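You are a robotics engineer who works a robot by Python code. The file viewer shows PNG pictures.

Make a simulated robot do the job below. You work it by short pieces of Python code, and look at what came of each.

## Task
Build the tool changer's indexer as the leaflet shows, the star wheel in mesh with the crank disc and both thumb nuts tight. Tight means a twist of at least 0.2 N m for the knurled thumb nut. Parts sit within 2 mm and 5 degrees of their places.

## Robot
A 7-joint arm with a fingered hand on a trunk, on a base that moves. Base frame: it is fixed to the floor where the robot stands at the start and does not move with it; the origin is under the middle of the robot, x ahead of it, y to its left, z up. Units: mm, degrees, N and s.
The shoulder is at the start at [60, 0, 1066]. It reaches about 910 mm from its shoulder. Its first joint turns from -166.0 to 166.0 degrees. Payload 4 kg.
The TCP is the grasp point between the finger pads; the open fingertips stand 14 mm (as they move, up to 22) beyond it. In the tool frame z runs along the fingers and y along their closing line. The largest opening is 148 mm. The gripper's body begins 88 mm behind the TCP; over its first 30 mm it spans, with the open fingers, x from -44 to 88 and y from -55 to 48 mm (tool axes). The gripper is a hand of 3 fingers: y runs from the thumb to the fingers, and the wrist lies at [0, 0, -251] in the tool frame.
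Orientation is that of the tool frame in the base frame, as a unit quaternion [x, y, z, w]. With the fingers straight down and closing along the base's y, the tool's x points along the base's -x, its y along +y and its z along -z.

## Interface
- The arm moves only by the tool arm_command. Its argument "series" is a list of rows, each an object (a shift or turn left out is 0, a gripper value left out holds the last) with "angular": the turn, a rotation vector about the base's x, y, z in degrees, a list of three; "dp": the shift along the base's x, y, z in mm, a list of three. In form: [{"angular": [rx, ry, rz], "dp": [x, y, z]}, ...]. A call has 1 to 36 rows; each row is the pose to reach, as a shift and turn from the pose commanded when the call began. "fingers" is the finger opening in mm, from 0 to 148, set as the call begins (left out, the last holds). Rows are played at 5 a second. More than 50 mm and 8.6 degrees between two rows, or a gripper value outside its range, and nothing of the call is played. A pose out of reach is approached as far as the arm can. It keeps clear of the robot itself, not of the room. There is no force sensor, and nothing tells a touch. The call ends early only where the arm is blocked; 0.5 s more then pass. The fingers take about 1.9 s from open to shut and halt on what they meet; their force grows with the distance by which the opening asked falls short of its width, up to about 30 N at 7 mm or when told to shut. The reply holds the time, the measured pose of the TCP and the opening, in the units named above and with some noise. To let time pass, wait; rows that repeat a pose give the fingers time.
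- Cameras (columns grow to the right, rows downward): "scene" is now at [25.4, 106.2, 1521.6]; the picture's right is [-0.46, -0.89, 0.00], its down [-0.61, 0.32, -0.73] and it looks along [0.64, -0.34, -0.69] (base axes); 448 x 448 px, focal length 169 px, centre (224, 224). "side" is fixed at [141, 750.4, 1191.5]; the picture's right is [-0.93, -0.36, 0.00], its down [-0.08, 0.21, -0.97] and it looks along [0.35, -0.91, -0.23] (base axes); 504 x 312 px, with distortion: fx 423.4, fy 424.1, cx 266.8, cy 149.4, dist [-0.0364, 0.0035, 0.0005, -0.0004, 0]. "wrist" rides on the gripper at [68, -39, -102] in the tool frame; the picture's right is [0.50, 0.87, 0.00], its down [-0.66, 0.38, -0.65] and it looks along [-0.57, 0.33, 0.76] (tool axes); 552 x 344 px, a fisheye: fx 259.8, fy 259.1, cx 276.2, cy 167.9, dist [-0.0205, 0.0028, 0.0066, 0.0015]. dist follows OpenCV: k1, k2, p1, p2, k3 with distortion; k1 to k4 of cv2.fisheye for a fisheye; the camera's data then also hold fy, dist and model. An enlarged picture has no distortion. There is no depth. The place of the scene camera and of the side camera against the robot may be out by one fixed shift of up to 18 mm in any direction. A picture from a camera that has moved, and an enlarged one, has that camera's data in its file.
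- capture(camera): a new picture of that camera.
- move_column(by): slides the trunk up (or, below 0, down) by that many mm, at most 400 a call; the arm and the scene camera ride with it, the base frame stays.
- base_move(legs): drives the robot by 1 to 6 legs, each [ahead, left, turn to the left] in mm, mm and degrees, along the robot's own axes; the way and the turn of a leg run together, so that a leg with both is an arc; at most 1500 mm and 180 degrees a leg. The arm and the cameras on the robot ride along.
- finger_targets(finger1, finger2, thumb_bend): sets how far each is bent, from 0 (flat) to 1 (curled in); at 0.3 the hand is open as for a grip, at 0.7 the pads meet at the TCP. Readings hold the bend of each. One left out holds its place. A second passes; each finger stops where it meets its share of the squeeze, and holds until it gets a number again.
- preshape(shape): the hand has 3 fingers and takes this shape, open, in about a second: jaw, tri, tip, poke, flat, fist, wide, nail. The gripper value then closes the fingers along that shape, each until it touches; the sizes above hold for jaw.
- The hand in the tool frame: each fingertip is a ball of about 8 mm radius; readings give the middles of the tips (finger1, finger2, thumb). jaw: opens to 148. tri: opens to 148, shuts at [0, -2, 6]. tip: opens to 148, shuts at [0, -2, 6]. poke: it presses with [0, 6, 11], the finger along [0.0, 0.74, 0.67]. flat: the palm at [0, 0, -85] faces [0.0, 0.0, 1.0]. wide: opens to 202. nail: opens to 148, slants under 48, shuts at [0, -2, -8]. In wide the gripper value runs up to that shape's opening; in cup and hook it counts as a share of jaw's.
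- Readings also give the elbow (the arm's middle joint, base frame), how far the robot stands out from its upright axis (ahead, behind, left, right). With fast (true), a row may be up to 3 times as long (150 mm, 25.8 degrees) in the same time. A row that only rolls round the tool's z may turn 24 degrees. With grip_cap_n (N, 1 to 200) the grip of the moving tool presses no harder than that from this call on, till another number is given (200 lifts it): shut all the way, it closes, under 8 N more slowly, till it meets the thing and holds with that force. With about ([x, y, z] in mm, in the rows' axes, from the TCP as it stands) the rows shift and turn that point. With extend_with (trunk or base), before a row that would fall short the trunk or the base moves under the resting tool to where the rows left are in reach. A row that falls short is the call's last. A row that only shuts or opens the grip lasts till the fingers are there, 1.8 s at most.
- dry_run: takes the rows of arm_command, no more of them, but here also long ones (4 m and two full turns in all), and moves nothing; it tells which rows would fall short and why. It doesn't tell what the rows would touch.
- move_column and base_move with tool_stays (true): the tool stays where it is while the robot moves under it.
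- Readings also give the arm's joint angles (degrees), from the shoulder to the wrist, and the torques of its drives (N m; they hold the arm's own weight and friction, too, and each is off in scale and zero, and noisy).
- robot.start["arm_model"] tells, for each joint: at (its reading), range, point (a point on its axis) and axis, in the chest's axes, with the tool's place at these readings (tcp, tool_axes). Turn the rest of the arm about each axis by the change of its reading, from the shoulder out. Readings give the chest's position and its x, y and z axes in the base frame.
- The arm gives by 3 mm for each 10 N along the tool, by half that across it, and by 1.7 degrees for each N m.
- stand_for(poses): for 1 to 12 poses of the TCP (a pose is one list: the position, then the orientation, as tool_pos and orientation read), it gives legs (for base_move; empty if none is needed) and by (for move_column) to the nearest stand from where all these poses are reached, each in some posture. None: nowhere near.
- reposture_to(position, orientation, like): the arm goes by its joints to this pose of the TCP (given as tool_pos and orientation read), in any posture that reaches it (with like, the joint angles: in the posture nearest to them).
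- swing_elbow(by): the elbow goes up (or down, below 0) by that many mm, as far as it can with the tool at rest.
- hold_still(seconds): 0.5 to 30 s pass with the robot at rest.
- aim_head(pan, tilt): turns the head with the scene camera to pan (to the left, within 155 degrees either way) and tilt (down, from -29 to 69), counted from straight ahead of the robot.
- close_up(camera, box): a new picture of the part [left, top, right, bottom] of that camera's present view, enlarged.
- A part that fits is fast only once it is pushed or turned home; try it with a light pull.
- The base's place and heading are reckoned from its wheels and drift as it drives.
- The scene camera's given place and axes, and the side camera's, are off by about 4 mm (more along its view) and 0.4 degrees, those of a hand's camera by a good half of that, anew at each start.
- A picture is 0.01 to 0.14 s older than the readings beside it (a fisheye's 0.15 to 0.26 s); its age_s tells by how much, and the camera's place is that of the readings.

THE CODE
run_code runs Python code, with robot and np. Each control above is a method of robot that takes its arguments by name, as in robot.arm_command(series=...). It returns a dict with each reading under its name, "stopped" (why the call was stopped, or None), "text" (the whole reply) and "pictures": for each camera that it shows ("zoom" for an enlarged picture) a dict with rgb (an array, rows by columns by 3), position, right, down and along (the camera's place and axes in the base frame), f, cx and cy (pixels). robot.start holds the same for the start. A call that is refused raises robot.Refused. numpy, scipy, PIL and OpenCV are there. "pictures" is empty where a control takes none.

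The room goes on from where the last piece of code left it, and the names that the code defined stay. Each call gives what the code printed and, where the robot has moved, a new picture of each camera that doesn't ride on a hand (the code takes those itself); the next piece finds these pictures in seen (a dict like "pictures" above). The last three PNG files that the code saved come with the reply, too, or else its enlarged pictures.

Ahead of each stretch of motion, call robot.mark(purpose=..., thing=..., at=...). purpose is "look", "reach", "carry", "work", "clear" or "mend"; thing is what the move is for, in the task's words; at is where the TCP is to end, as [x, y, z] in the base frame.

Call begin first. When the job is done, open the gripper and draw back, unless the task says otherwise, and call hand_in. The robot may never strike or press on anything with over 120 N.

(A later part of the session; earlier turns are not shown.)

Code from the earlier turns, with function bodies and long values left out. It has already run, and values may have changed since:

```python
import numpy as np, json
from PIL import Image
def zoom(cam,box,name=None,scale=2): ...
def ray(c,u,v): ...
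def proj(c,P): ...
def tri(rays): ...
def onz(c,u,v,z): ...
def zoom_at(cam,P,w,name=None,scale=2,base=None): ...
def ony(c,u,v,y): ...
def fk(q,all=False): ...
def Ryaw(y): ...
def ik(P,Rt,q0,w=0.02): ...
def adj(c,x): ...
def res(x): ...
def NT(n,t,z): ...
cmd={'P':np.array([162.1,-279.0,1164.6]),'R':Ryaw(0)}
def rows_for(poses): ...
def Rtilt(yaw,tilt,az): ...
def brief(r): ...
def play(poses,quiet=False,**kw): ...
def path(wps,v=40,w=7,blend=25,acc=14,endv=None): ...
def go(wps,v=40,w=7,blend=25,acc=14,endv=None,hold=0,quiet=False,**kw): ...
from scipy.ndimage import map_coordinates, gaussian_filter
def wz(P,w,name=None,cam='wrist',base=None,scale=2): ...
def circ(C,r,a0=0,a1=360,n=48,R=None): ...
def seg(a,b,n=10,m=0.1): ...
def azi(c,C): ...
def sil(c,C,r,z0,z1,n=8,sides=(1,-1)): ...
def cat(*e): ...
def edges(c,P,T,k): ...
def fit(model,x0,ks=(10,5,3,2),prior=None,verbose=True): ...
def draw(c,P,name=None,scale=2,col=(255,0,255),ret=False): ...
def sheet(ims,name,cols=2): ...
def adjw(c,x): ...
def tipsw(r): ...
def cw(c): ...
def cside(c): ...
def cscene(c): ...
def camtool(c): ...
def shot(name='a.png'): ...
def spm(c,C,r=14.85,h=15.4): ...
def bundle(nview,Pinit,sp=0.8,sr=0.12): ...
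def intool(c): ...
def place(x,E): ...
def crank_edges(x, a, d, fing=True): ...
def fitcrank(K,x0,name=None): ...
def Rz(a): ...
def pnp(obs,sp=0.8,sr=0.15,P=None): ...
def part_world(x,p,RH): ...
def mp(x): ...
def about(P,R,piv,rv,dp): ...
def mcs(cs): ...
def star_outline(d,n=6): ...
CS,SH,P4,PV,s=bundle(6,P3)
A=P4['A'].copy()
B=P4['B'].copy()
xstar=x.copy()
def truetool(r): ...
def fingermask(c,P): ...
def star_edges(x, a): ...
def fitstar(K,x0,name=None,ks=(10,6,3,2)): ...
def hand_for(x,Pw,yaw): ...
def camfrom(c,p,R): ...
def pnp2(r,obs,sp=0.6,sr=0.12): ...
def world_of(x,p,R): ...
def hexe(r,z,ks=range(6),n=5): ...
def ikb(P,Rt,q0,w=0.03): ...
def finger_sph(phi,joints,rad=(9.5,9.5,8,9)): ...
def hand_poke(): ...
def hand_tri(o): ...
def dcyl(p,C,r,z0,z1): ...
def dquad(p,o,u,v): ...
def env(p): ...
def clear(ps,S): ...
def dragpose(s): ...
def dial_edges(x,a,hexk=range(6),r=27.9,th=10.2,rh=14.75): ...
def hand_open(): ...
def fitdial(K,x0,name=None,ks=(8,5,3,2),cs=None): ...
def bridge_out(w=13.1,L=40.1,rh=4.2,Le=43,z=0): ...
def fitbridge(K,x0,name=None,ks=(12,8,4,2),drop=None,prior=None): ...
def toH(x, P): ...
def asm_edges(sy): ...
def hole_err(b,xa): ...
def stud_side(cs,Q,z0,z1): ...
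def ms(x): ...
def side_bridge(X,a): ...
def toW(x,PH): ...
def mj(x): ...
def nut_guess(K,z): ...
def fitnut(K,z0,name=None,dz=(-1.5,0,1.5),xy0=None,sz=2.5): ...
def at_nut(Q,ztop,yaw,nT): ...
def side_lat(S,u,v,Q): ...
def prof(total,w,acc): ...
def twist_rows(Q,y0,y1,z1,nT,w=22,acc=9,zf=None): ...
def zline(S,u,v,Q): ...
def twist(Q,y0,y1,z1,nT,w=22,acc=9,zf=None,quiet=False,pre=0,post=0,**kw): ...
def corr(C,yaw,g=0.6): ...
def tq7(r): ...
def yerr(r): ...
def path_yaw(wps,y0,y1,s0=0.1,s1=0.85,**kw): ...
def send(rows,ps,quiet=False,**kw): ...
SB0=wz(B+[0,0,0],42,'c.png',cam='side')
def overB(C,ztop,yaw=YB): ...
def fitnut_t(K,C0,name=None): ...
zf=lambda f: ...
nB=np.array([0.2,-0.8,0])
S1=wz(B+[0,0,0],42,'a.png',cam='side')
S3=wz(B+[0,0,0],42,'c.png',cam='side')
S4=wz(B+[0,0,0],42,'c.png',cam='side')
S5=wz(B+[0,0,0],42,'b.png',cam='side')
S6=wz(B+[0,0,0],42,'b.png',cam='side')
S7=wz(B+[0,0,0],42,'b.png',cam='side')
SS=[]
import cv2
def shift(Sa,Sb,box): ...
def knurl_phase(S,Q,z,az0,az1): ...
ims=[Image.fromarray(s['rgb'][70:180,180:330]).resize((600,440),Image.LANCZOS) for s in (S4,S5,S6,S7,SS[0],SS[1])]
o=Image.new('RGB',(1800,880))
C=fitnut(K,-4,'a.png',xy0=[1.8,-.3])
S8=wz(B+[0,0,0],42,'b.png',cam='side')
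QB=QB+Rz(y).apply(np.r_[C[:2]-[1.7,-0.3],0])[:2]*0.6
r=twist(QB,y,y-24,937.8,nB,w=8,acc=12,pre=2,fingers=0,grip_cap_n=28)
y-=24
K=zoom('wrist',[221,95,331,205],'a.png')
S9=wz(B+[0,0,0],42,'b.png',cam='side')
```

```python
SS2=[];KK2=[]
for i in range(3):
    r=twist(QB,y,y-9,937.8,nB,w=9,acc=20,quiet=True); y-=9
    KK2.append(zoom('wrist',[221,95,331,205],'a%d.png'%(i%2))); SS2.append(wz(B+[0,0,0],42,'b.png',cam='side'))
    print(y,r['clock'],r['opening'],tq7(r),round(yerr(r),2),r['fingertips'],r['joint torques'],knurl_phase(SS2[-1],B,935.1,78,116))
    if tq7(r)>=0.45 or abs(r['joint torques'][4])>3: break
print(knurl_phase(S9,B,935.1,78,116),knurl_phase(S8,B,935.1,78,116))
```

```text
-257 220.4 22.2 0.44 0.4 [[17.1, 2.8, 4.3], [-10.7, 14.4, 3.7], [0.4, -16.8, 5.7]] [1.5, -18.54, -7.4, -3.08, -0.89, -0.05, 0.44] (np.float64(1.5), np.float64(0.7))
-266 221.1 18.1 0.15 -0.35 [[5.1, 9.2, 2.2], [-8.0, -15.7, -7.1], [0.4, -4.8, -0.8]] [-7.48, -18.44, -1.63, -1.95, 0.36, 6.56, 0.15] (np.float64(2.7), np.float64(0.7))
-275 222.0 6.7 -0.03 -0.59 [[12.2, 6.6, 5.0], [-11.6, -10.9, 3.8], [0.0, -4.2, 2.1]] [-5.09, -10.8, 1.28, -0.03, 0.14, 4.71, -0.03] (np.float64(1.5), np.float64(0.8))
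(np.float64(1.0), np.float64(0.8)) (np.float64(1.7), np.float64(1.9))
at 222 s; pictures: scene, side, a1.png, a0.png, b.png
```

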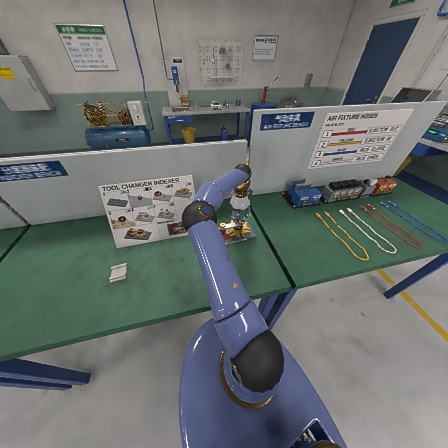

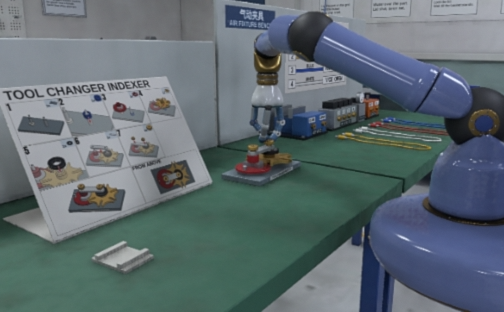

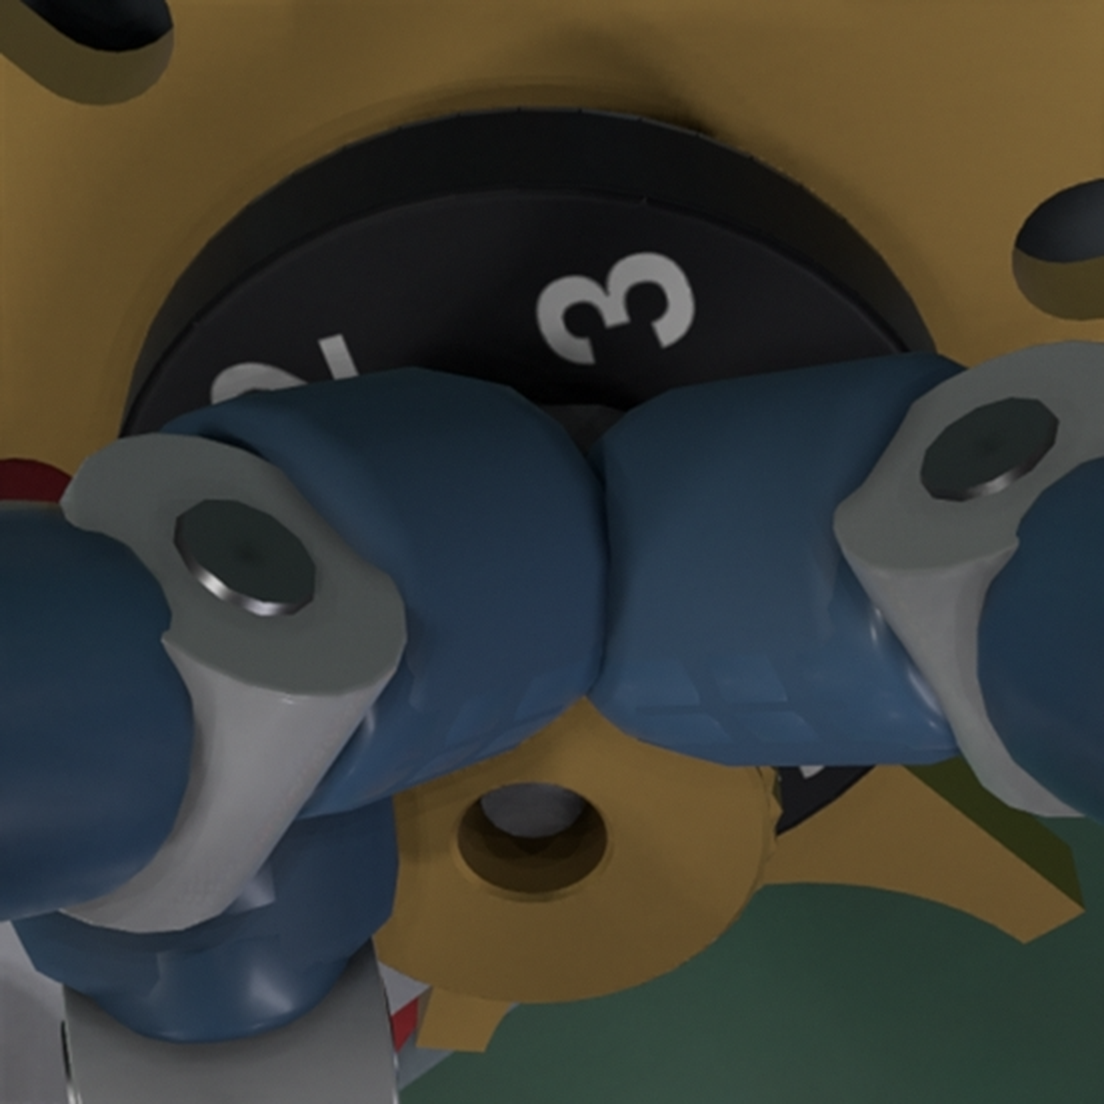

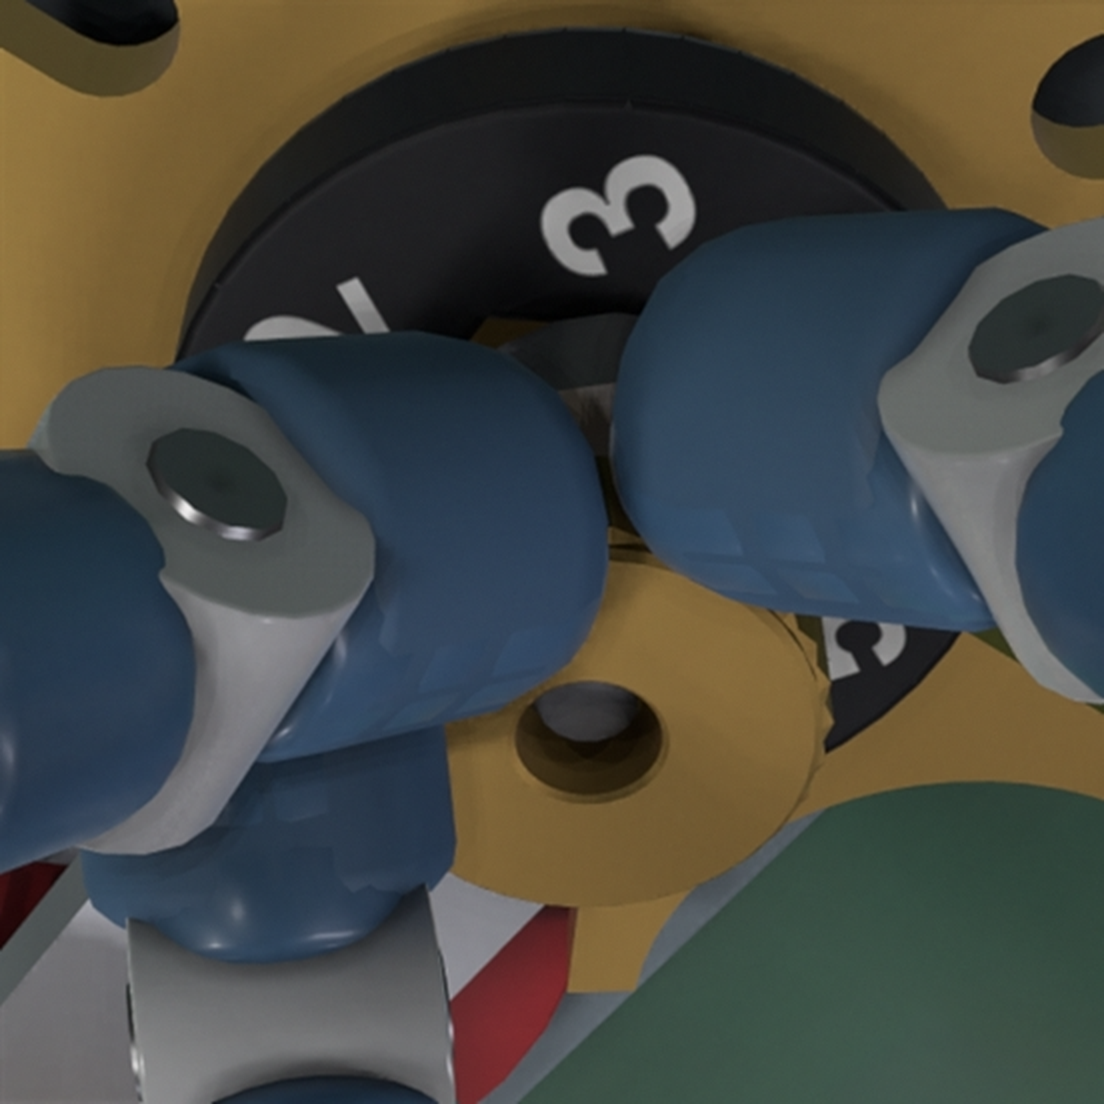

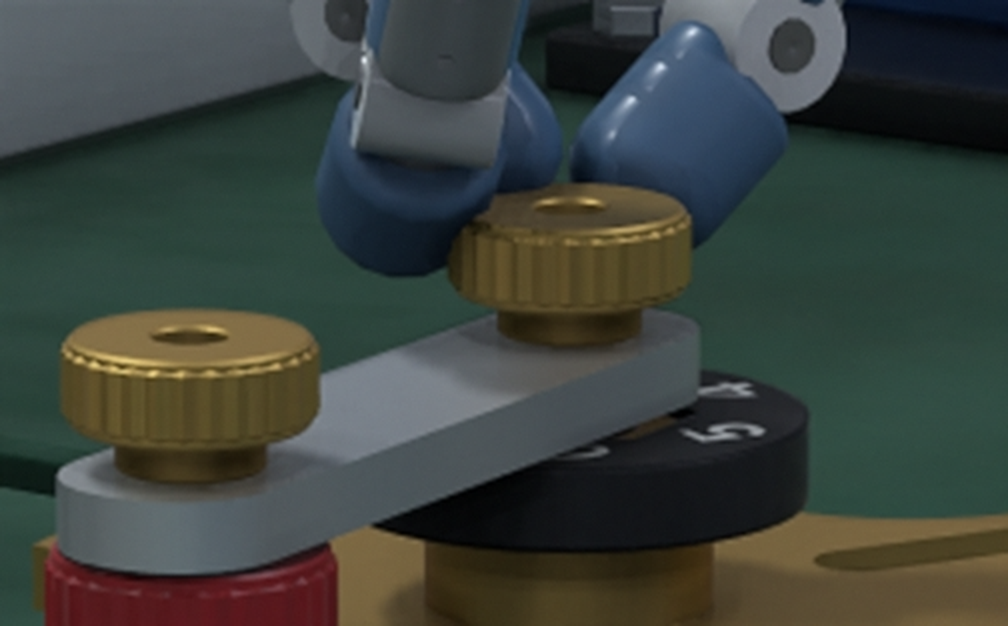

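```python
P0=cmd['P'].copy()
robot.mark(purpose='mend',thing='second thumb nut',at=[float(v) for v in P0+[0,0,34]])
r=play([(P0+[0,0,dz],cmd['R']) for dz in (6,15,25,32,34)],grip_cap_n=4)
S10=wz(B+[0,0,0],42,'b.png',cam='side')
S11=wz((A+B)/2+[0,0,-40],110,'c.png',cam='side')
W=shot('a.png')
```

```text
t=223.5 pos=[562.2, -340.0, 973.6] open=0.1 stop=None
 tips=[[9.9, 6.6, 8.4], [-12.1, -5.2, 6.6], [0.2, -0.6, 4.2]] bend=[0.67, 0.7, 0.7]
 q=[-5.1, 61.5, -74.0, 67.5, 57.6, 87.6, 127.5]
 tq=[-0.05, -16.42, -5.16, -3.47, -0.03, 0.0, 0.01] chest=[1.0, -75.3, 1065.5] elbow=[363.9, -82.5, 1215.0]
 err [-0.05  1.13  1.8 ] [ 0.01  0.16 -0.11]
camtool [ 562.75 -341.27  973.26] -cmd [ 0.5  -0.14  1.46] [-0.25  0.11 -0.08]
at 224 s; pictures: scene, side, b.png, c.png, a.png
```

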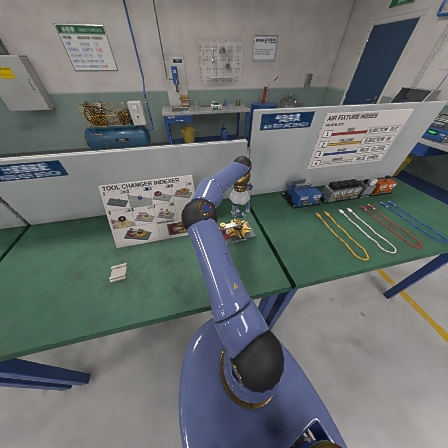

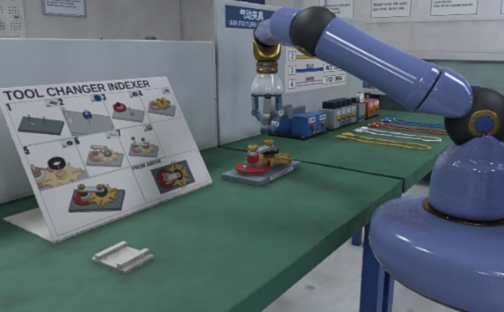

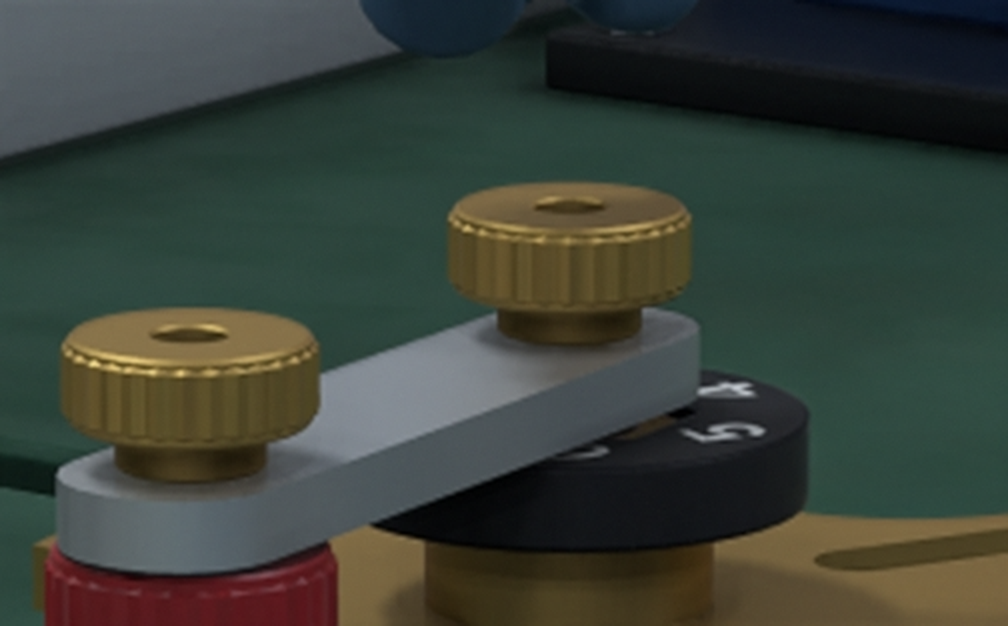

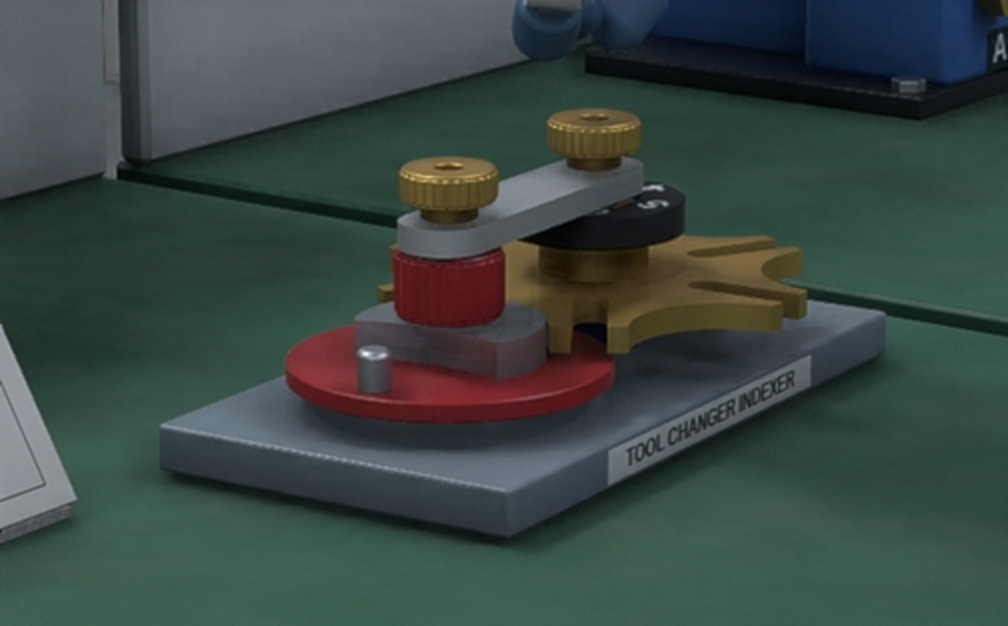

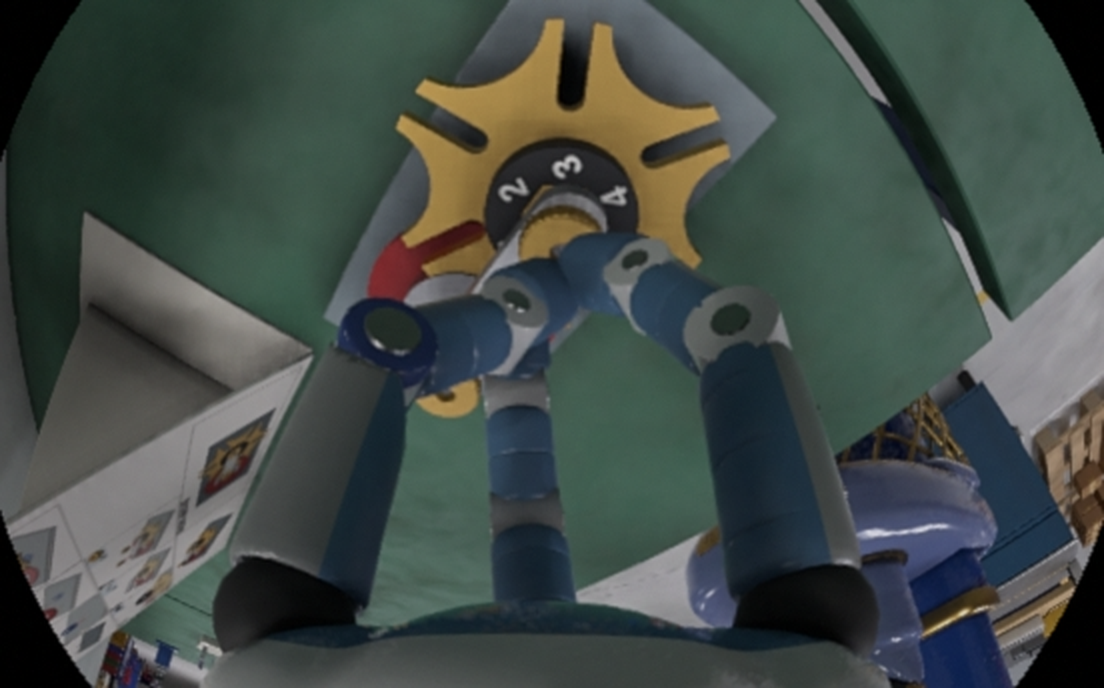

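```python
def tops(S,uv,z): return onz(cside(S),uv[0]/2,uv[1]/2,z)
A0=tops(S8,(169,323),935.28); B0=tops(S8,(517,192),935.15); A1=tops(S10,(190,333),935.28); B1=tops(S10,(569,205),935.15)
print(A0,B0,A1,B1,np.linalg.norm(A0-B0),np.linalg.norm(A1-B1))
azf=lambda v:np.degrees(np.arctan2(v[1],v[0]))
print('az',azf(A0-B0),azf(A1-B1),'shift',A1-A0,B1-B0)
for nm,uv in [('pBL',(161,425)),('pFL',(508,491)),('pFR',(886,311))]: print(nm,tops(S11,uv,863.9),P4[nm])
A2=A+np.r_[(A1-A0)[:2],0]; B2=B+np.r_[(B1-B0)[:2],0]
def edge_phase(S,Q,z,az0,az1,name=None):
    cs=cside(S); im=S['rgb'].astype(float)[...,0]; az=np.arange(az0,az1,0.25); zz=np.arange(1.5,-11,-0.125)
    P=np.stack([np.broadcast_to(Q[0]+14.3*np.cos(np.radians(az)),(len(zz),len(az))),np.broadcast_to(Q[1]+14.3*np.sin(np.radians(az)),(len(zz),len(az))),np.broadcast_to((z+zz)[:,None],(len(zz),len(az)))],-1).reshape(-1,3)
    q=proj(cs,P)-.5; return map_coordinates(im,[q[:,1],q[:,0]],order=3).reshape(len(zz),len(az))
rowsI=[edge_phase(Sx,Q,935.2,70,160) for Sx,Q in [(S8,B0),(S9,B0),(SS2[0],B0),(S10,B1),(S8,A0),(S10,A1)]]
im=np.clip(np.vstack(rowsI)*2,0,255).astype(np.uint8); Image.fromarray(im).resize((360*4,im.shape[0]*2),Image.LANCZOS).save('a.png')
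Image.fromarray(KK2[0]['rgb']).resize((1104,1104),Image.LANCZOS).save('b.png')
KB=zoom('wrist',[245,75,320,150],'c.png')
```

```text
[ 574.39 -262.52  935.28] [ 563.86 -342.27  935.15] [ 570.28 -258.74  935.28] [ 555.59 -337.64  935.15] 80.44270757040736 80.25203325942357
az 82.4846310065721 79.45305040463374 shift [-4.11  3.78  0.  ] [-8.27  4.63  0.  ]
pBL [ 639.39 -209.25  863.9 ] [ 641.17 -209.77  863.98]
pFL [ 523.11 -187.08  863.9 ] [ 522.92 -193.46  863.97]
pFR [ 481.78 -406.96  863.9 ] [ 493.85 -414.33  863.97]
at 224 s; pictures: a.png, b.png, c.png
```

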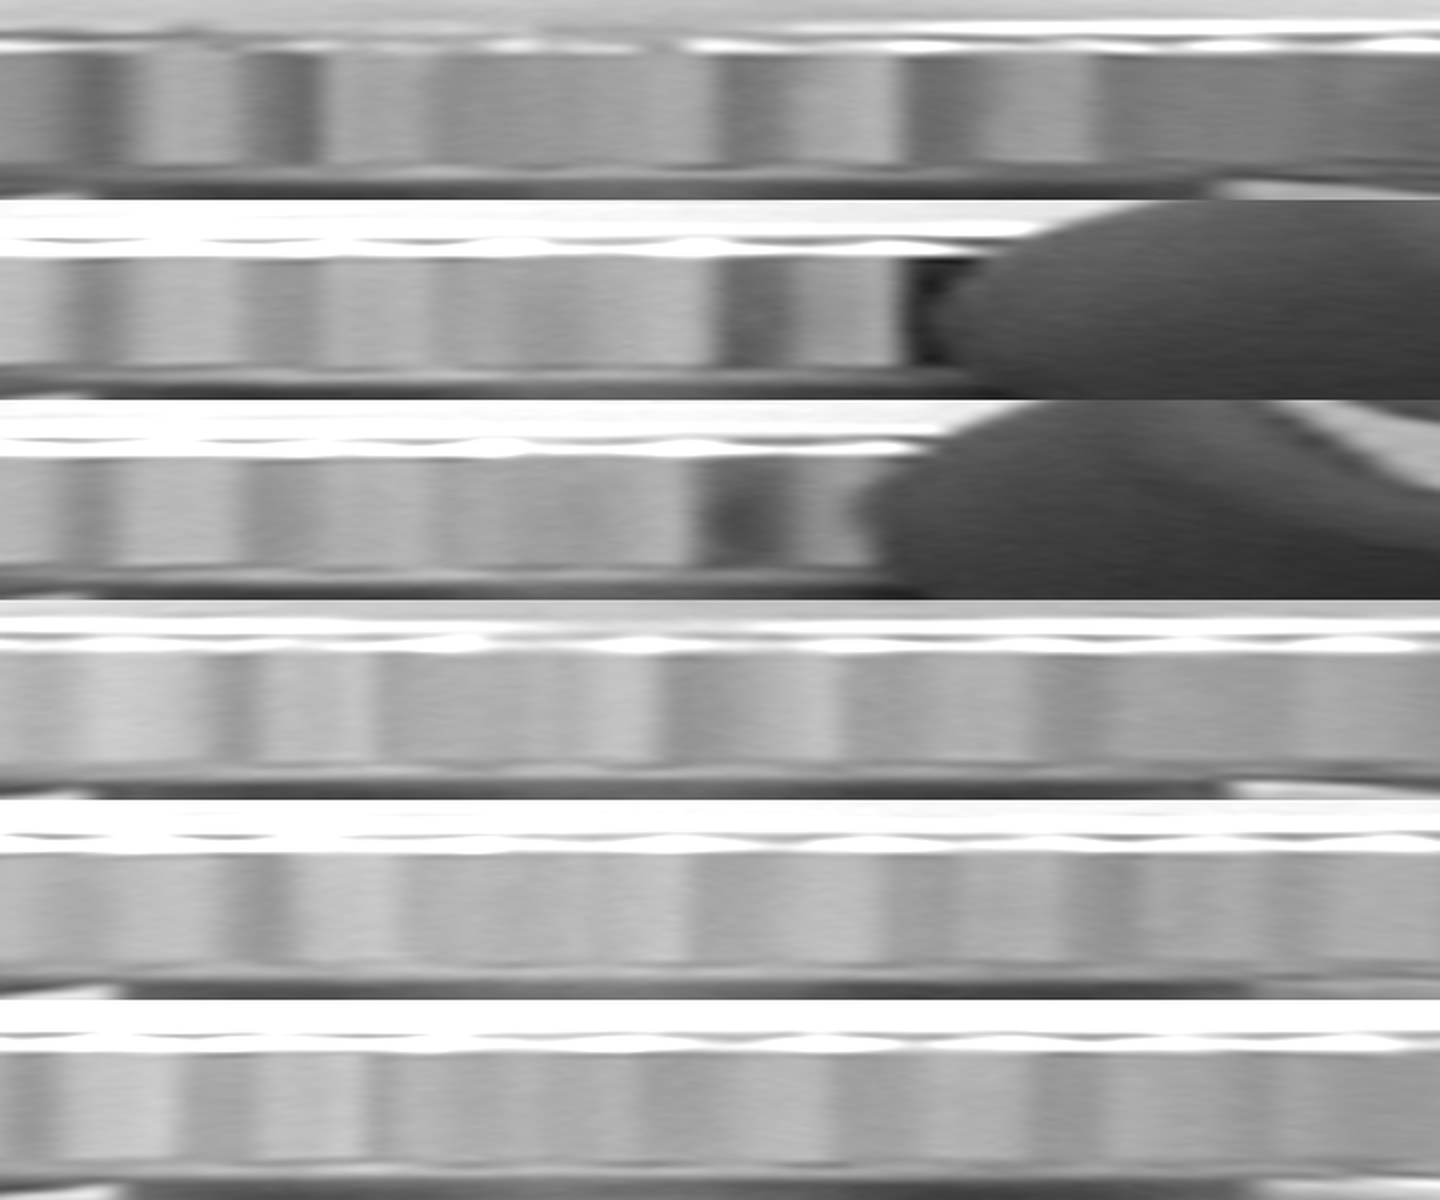

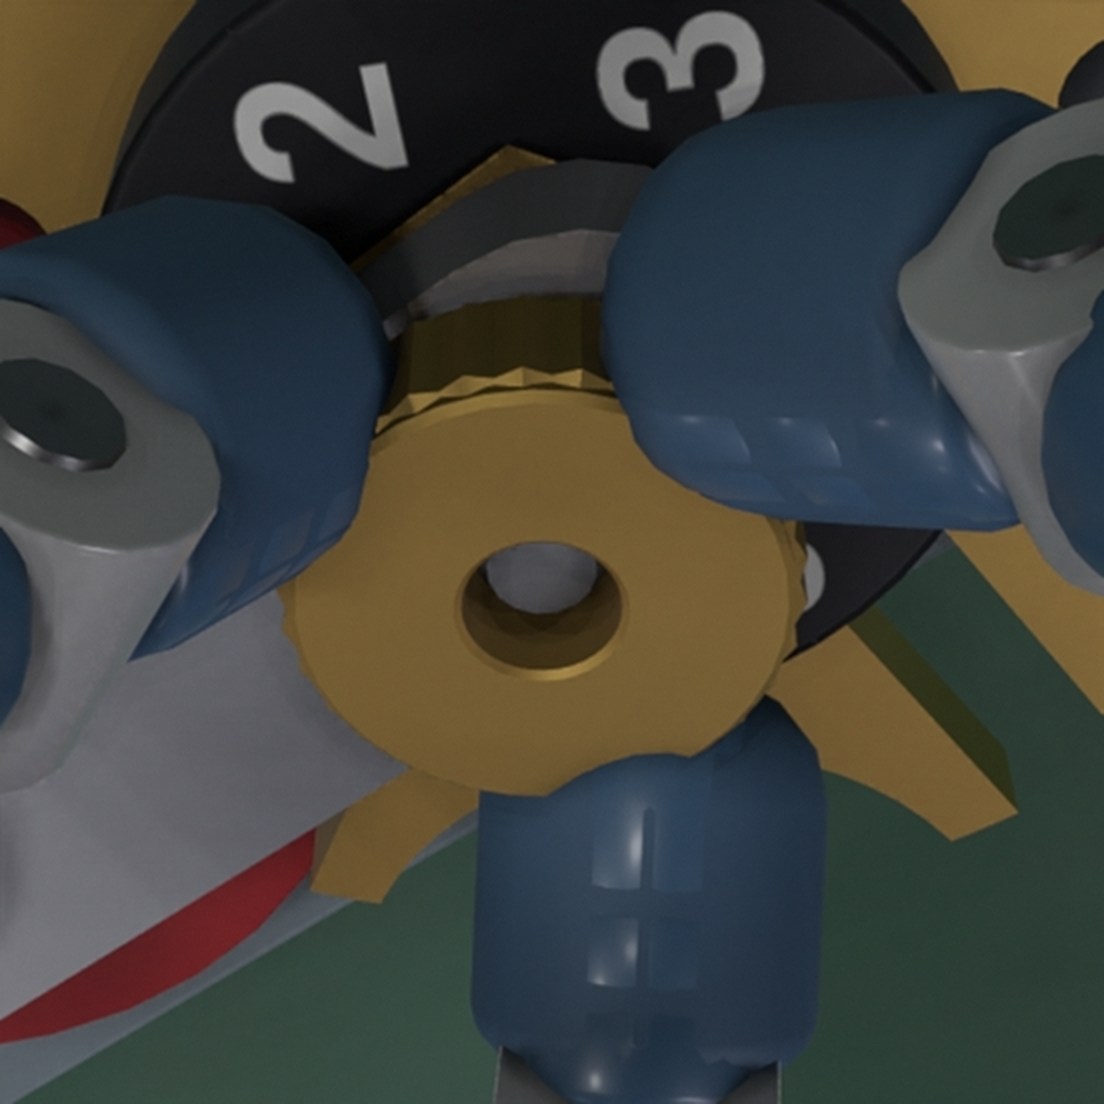

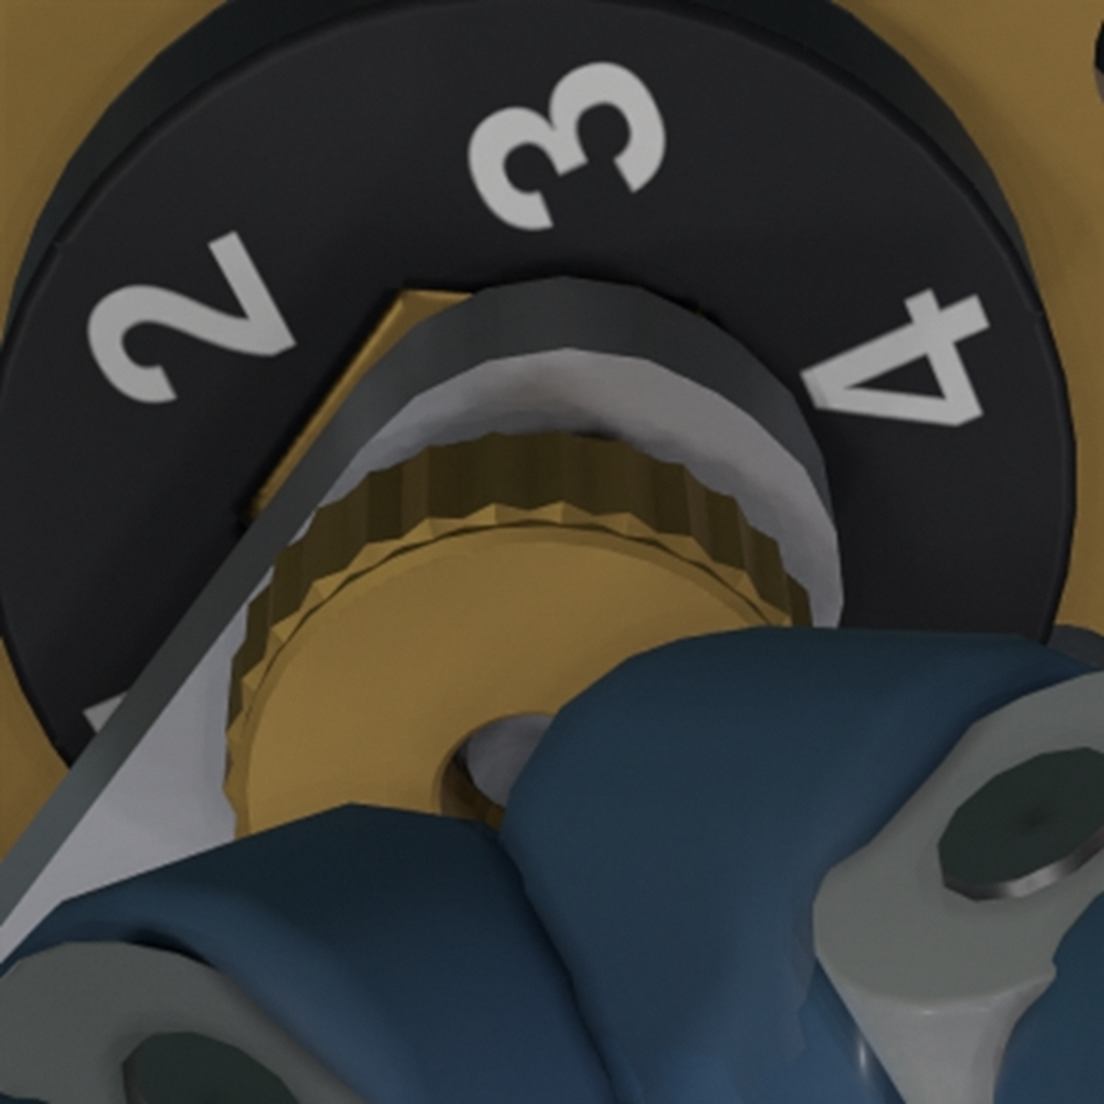

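```python
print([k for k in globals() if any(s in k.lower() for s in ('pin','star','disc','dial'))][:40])
Sp=wz(A2+[5,38,-48],30,'a.png',cam='side')
Sm=wz((A2+B2)/2+[-20,0,-45],60,'b.png',cam='side')
Sc=robot.capture(camera='scene')['pictures']['scene']
Z=zoom('scene',[205,205,270,255],'c.png')
```

```text
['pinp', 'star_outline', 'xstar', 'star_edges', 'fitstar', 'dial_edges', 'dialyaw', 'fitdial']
at 224 s; pictures: a.png, b.png, c.png
```

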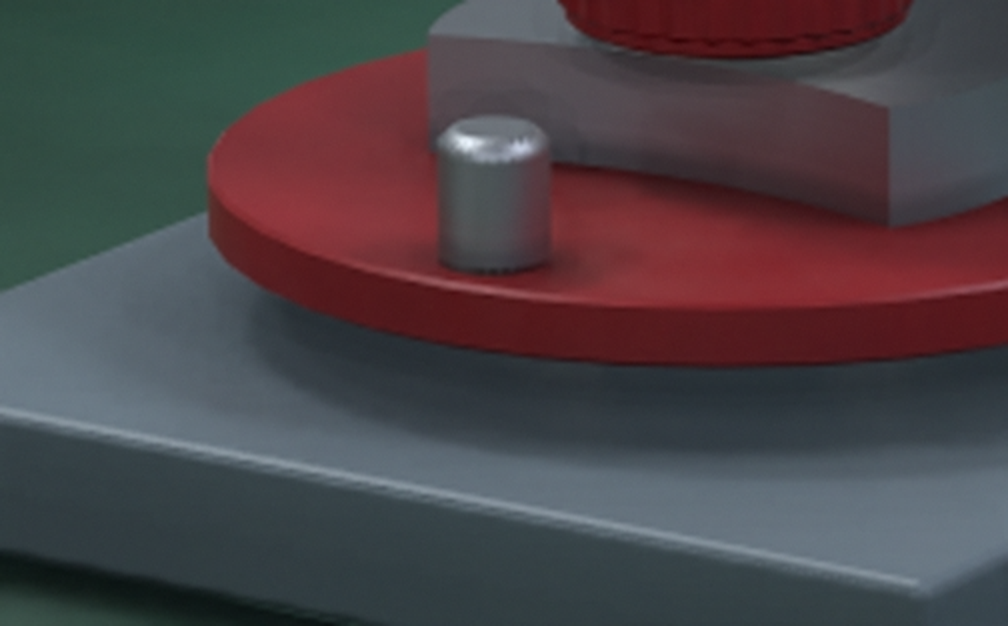

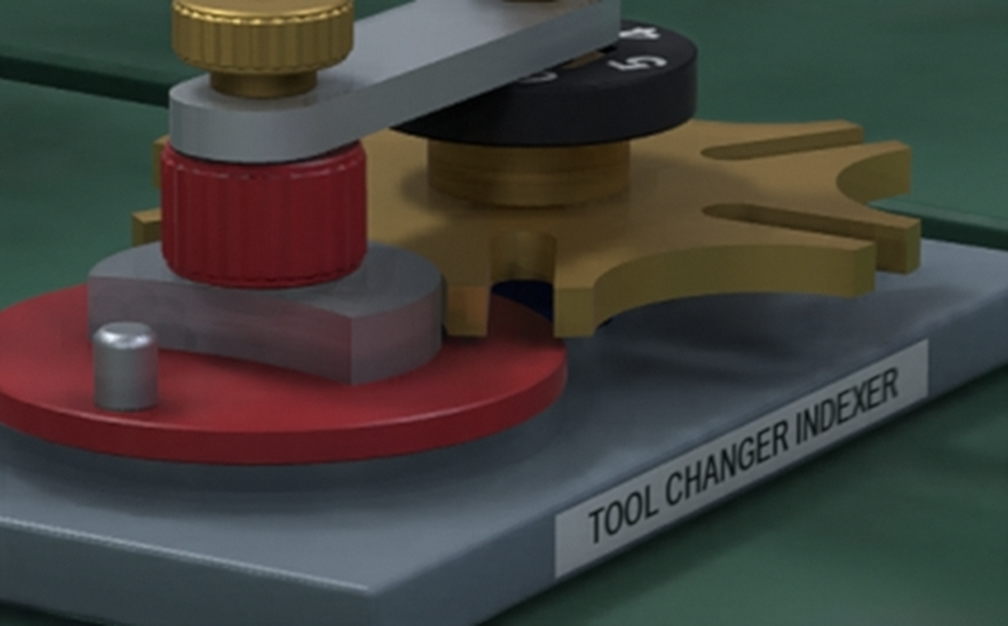

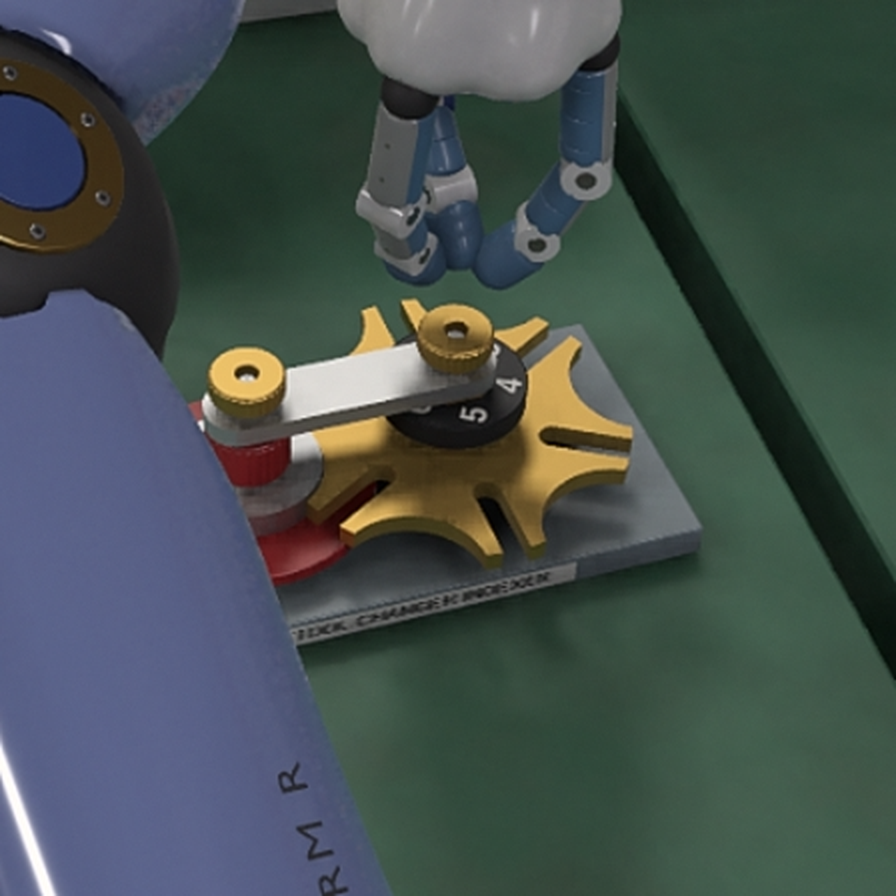

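```python
cs=cside(Sp)
for uv in [(494,131),(495,255)]:
    o,d=ray(cs,uv[0]/2,uv[1]/2)
    for Rr in (39,40,41):
        a=d[:2]@d[:2]; b=2*(o-A1)[:2]@d[:2]; c_=((o-A1)[:2]**2).sum()-Rr**2; s=(-b-np.sqrt(b*b-4*a*c_))/2/a; P=o+s*d
        print(uv,Rr,P,round(azf(P-A1),1))
# the two corners of the locking disc's relief
ztop=None
cm=cside(Sm)
for z in (885,886,887,888,889):
    p,q=onz(cm,89/2,274/2,z),onz(cm,351/2,315/2,z); print(z,np.linalg.norm((p-A1)[:2]).round(1),np.linalg.norm((q-A1)[:2]).round(1),round((azf(p-A1)+azf(q-A1))/2,1))
print(xstar)
L=zoom('side',[0,75,215,245],'a.png')
L2=zoom('side',[60,150,205,225],'b.png')
```

```text
(494, 131) 39 [ 577.25 -220.37  889.74] 79.7
(494, 131) 40 [ 576.76 -219.27  890.07] 80.7
(494, 131) 41 [ 576.27 -218.18  890.4 ] 81.6
(495, 255) 39 [ 577.29 -220.37  878.44] 79.6
(495, 255) 40 [ 576.8  -219.27  878.79] 80.6
(495, 255) 41 [ 576.31 -218.19  879.13] 81.5
885 33.7 15.7 81.5
886 31.7 17.8 79.1
887 30.1 20.3 78.2
888 28.8 23.1 78.6
889 28.0 26.1 79.9
[521.24  95.67 856.07  31.87  69.21   5.23  39.78  28.3 ]
at 224 s; pictures: a.png, b.png
```

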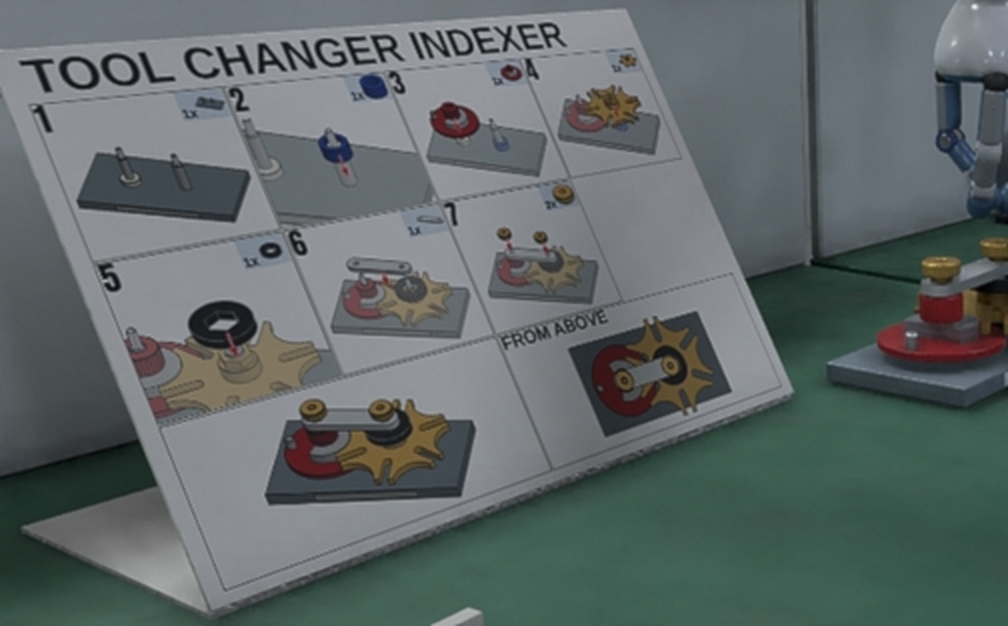

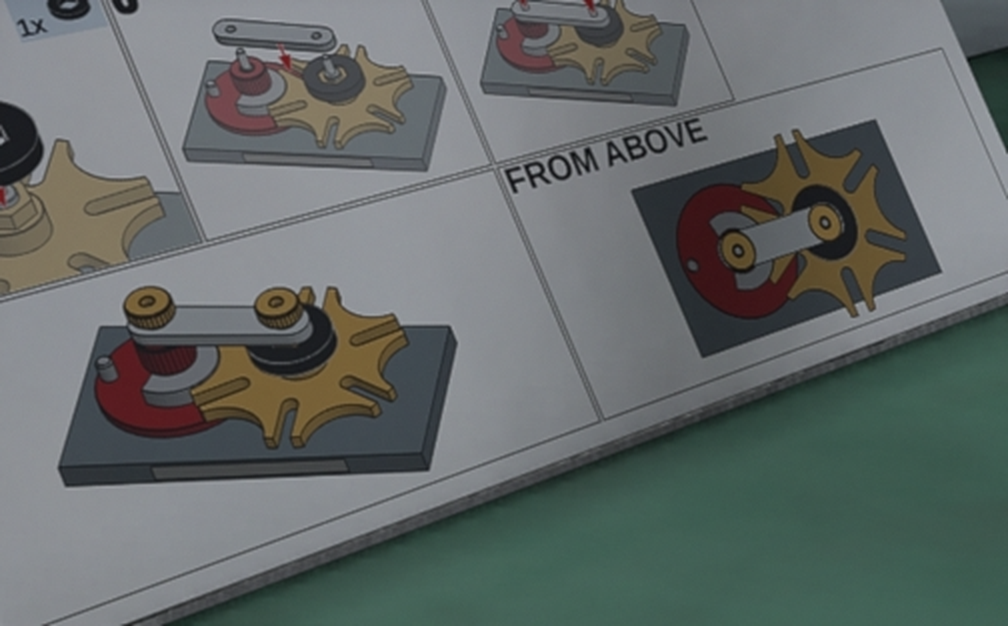

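```python
Pe=np.array([455.,-360.,1075.])
ps=path([(cmd['P']+[-8,-2,45],cmd['R']),(Pe,cmd['R'])],v=35,blend=20,acc=10)
print(robot.dry_run(series=rows_for(ps))['text'])
robot.mark(purpose='clear',thing='indexer',at=[float(v) for v in Pe])
r=play(ps,fingers=148)
Sf=wz((A2+B2)/2+[0,0,-40],100,'a.png',cam='side')
W=shot('b.png')
print(tops(Sf,(0,0),935.2) is not None)
Sg=wz(B+[0,0,0],42,None,cam='side'); print('moved since lift-off:',shift(S10,Sg,(50,300,330,450)),shift(S10,Sg,(440,175,700,310)))
Wz=wz((A2+B2)/2+[0,0,-40],230,'c.png',cam='wrist')
```

```text
every row is in reach
fingertips at the last pose, as now bent (base frame): [[449.0, -368.0, 1068.0], [461.0, -349.0, 1068.0], [455.0, -360.0, 1071.0]]
t=226.2 pos=[455.3, -360.1, 1076.1] open=147.4 stop=None
 tips=[[70.8, 41.3, 5.5], [-70.8, 42.3, 5.8], [-0.5, -82.2, 6.0]] bend=[0.3, 0.3, 0.3]
 q=[-9.6, 47.3, -83.3, 80.2, 46.8, 91.7, 116.4]
 tq=[-0.86, -12.67, -5.22, -4.46, -0.09, 0.05, 0.07] chest=[-0.0, -75.0, 1065.8] elbow=[314.4, -70.4, 1295.3]
 err [ 0.3 -0.1  1.1] [-0.16  0.01 -0.11]
camtool [ 456.01 -360.66 1074.72] -cmd [ 1.01 -0.66 -0.28] [-0.18  0.07 -0.07]
True
moved since lift-off: [-0.009999999776482582, -0.0] [-0.029999999329447746, -0.029999999329447746]
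at 226 s; pictures: scene, side, a.png, b.png, c.png
```

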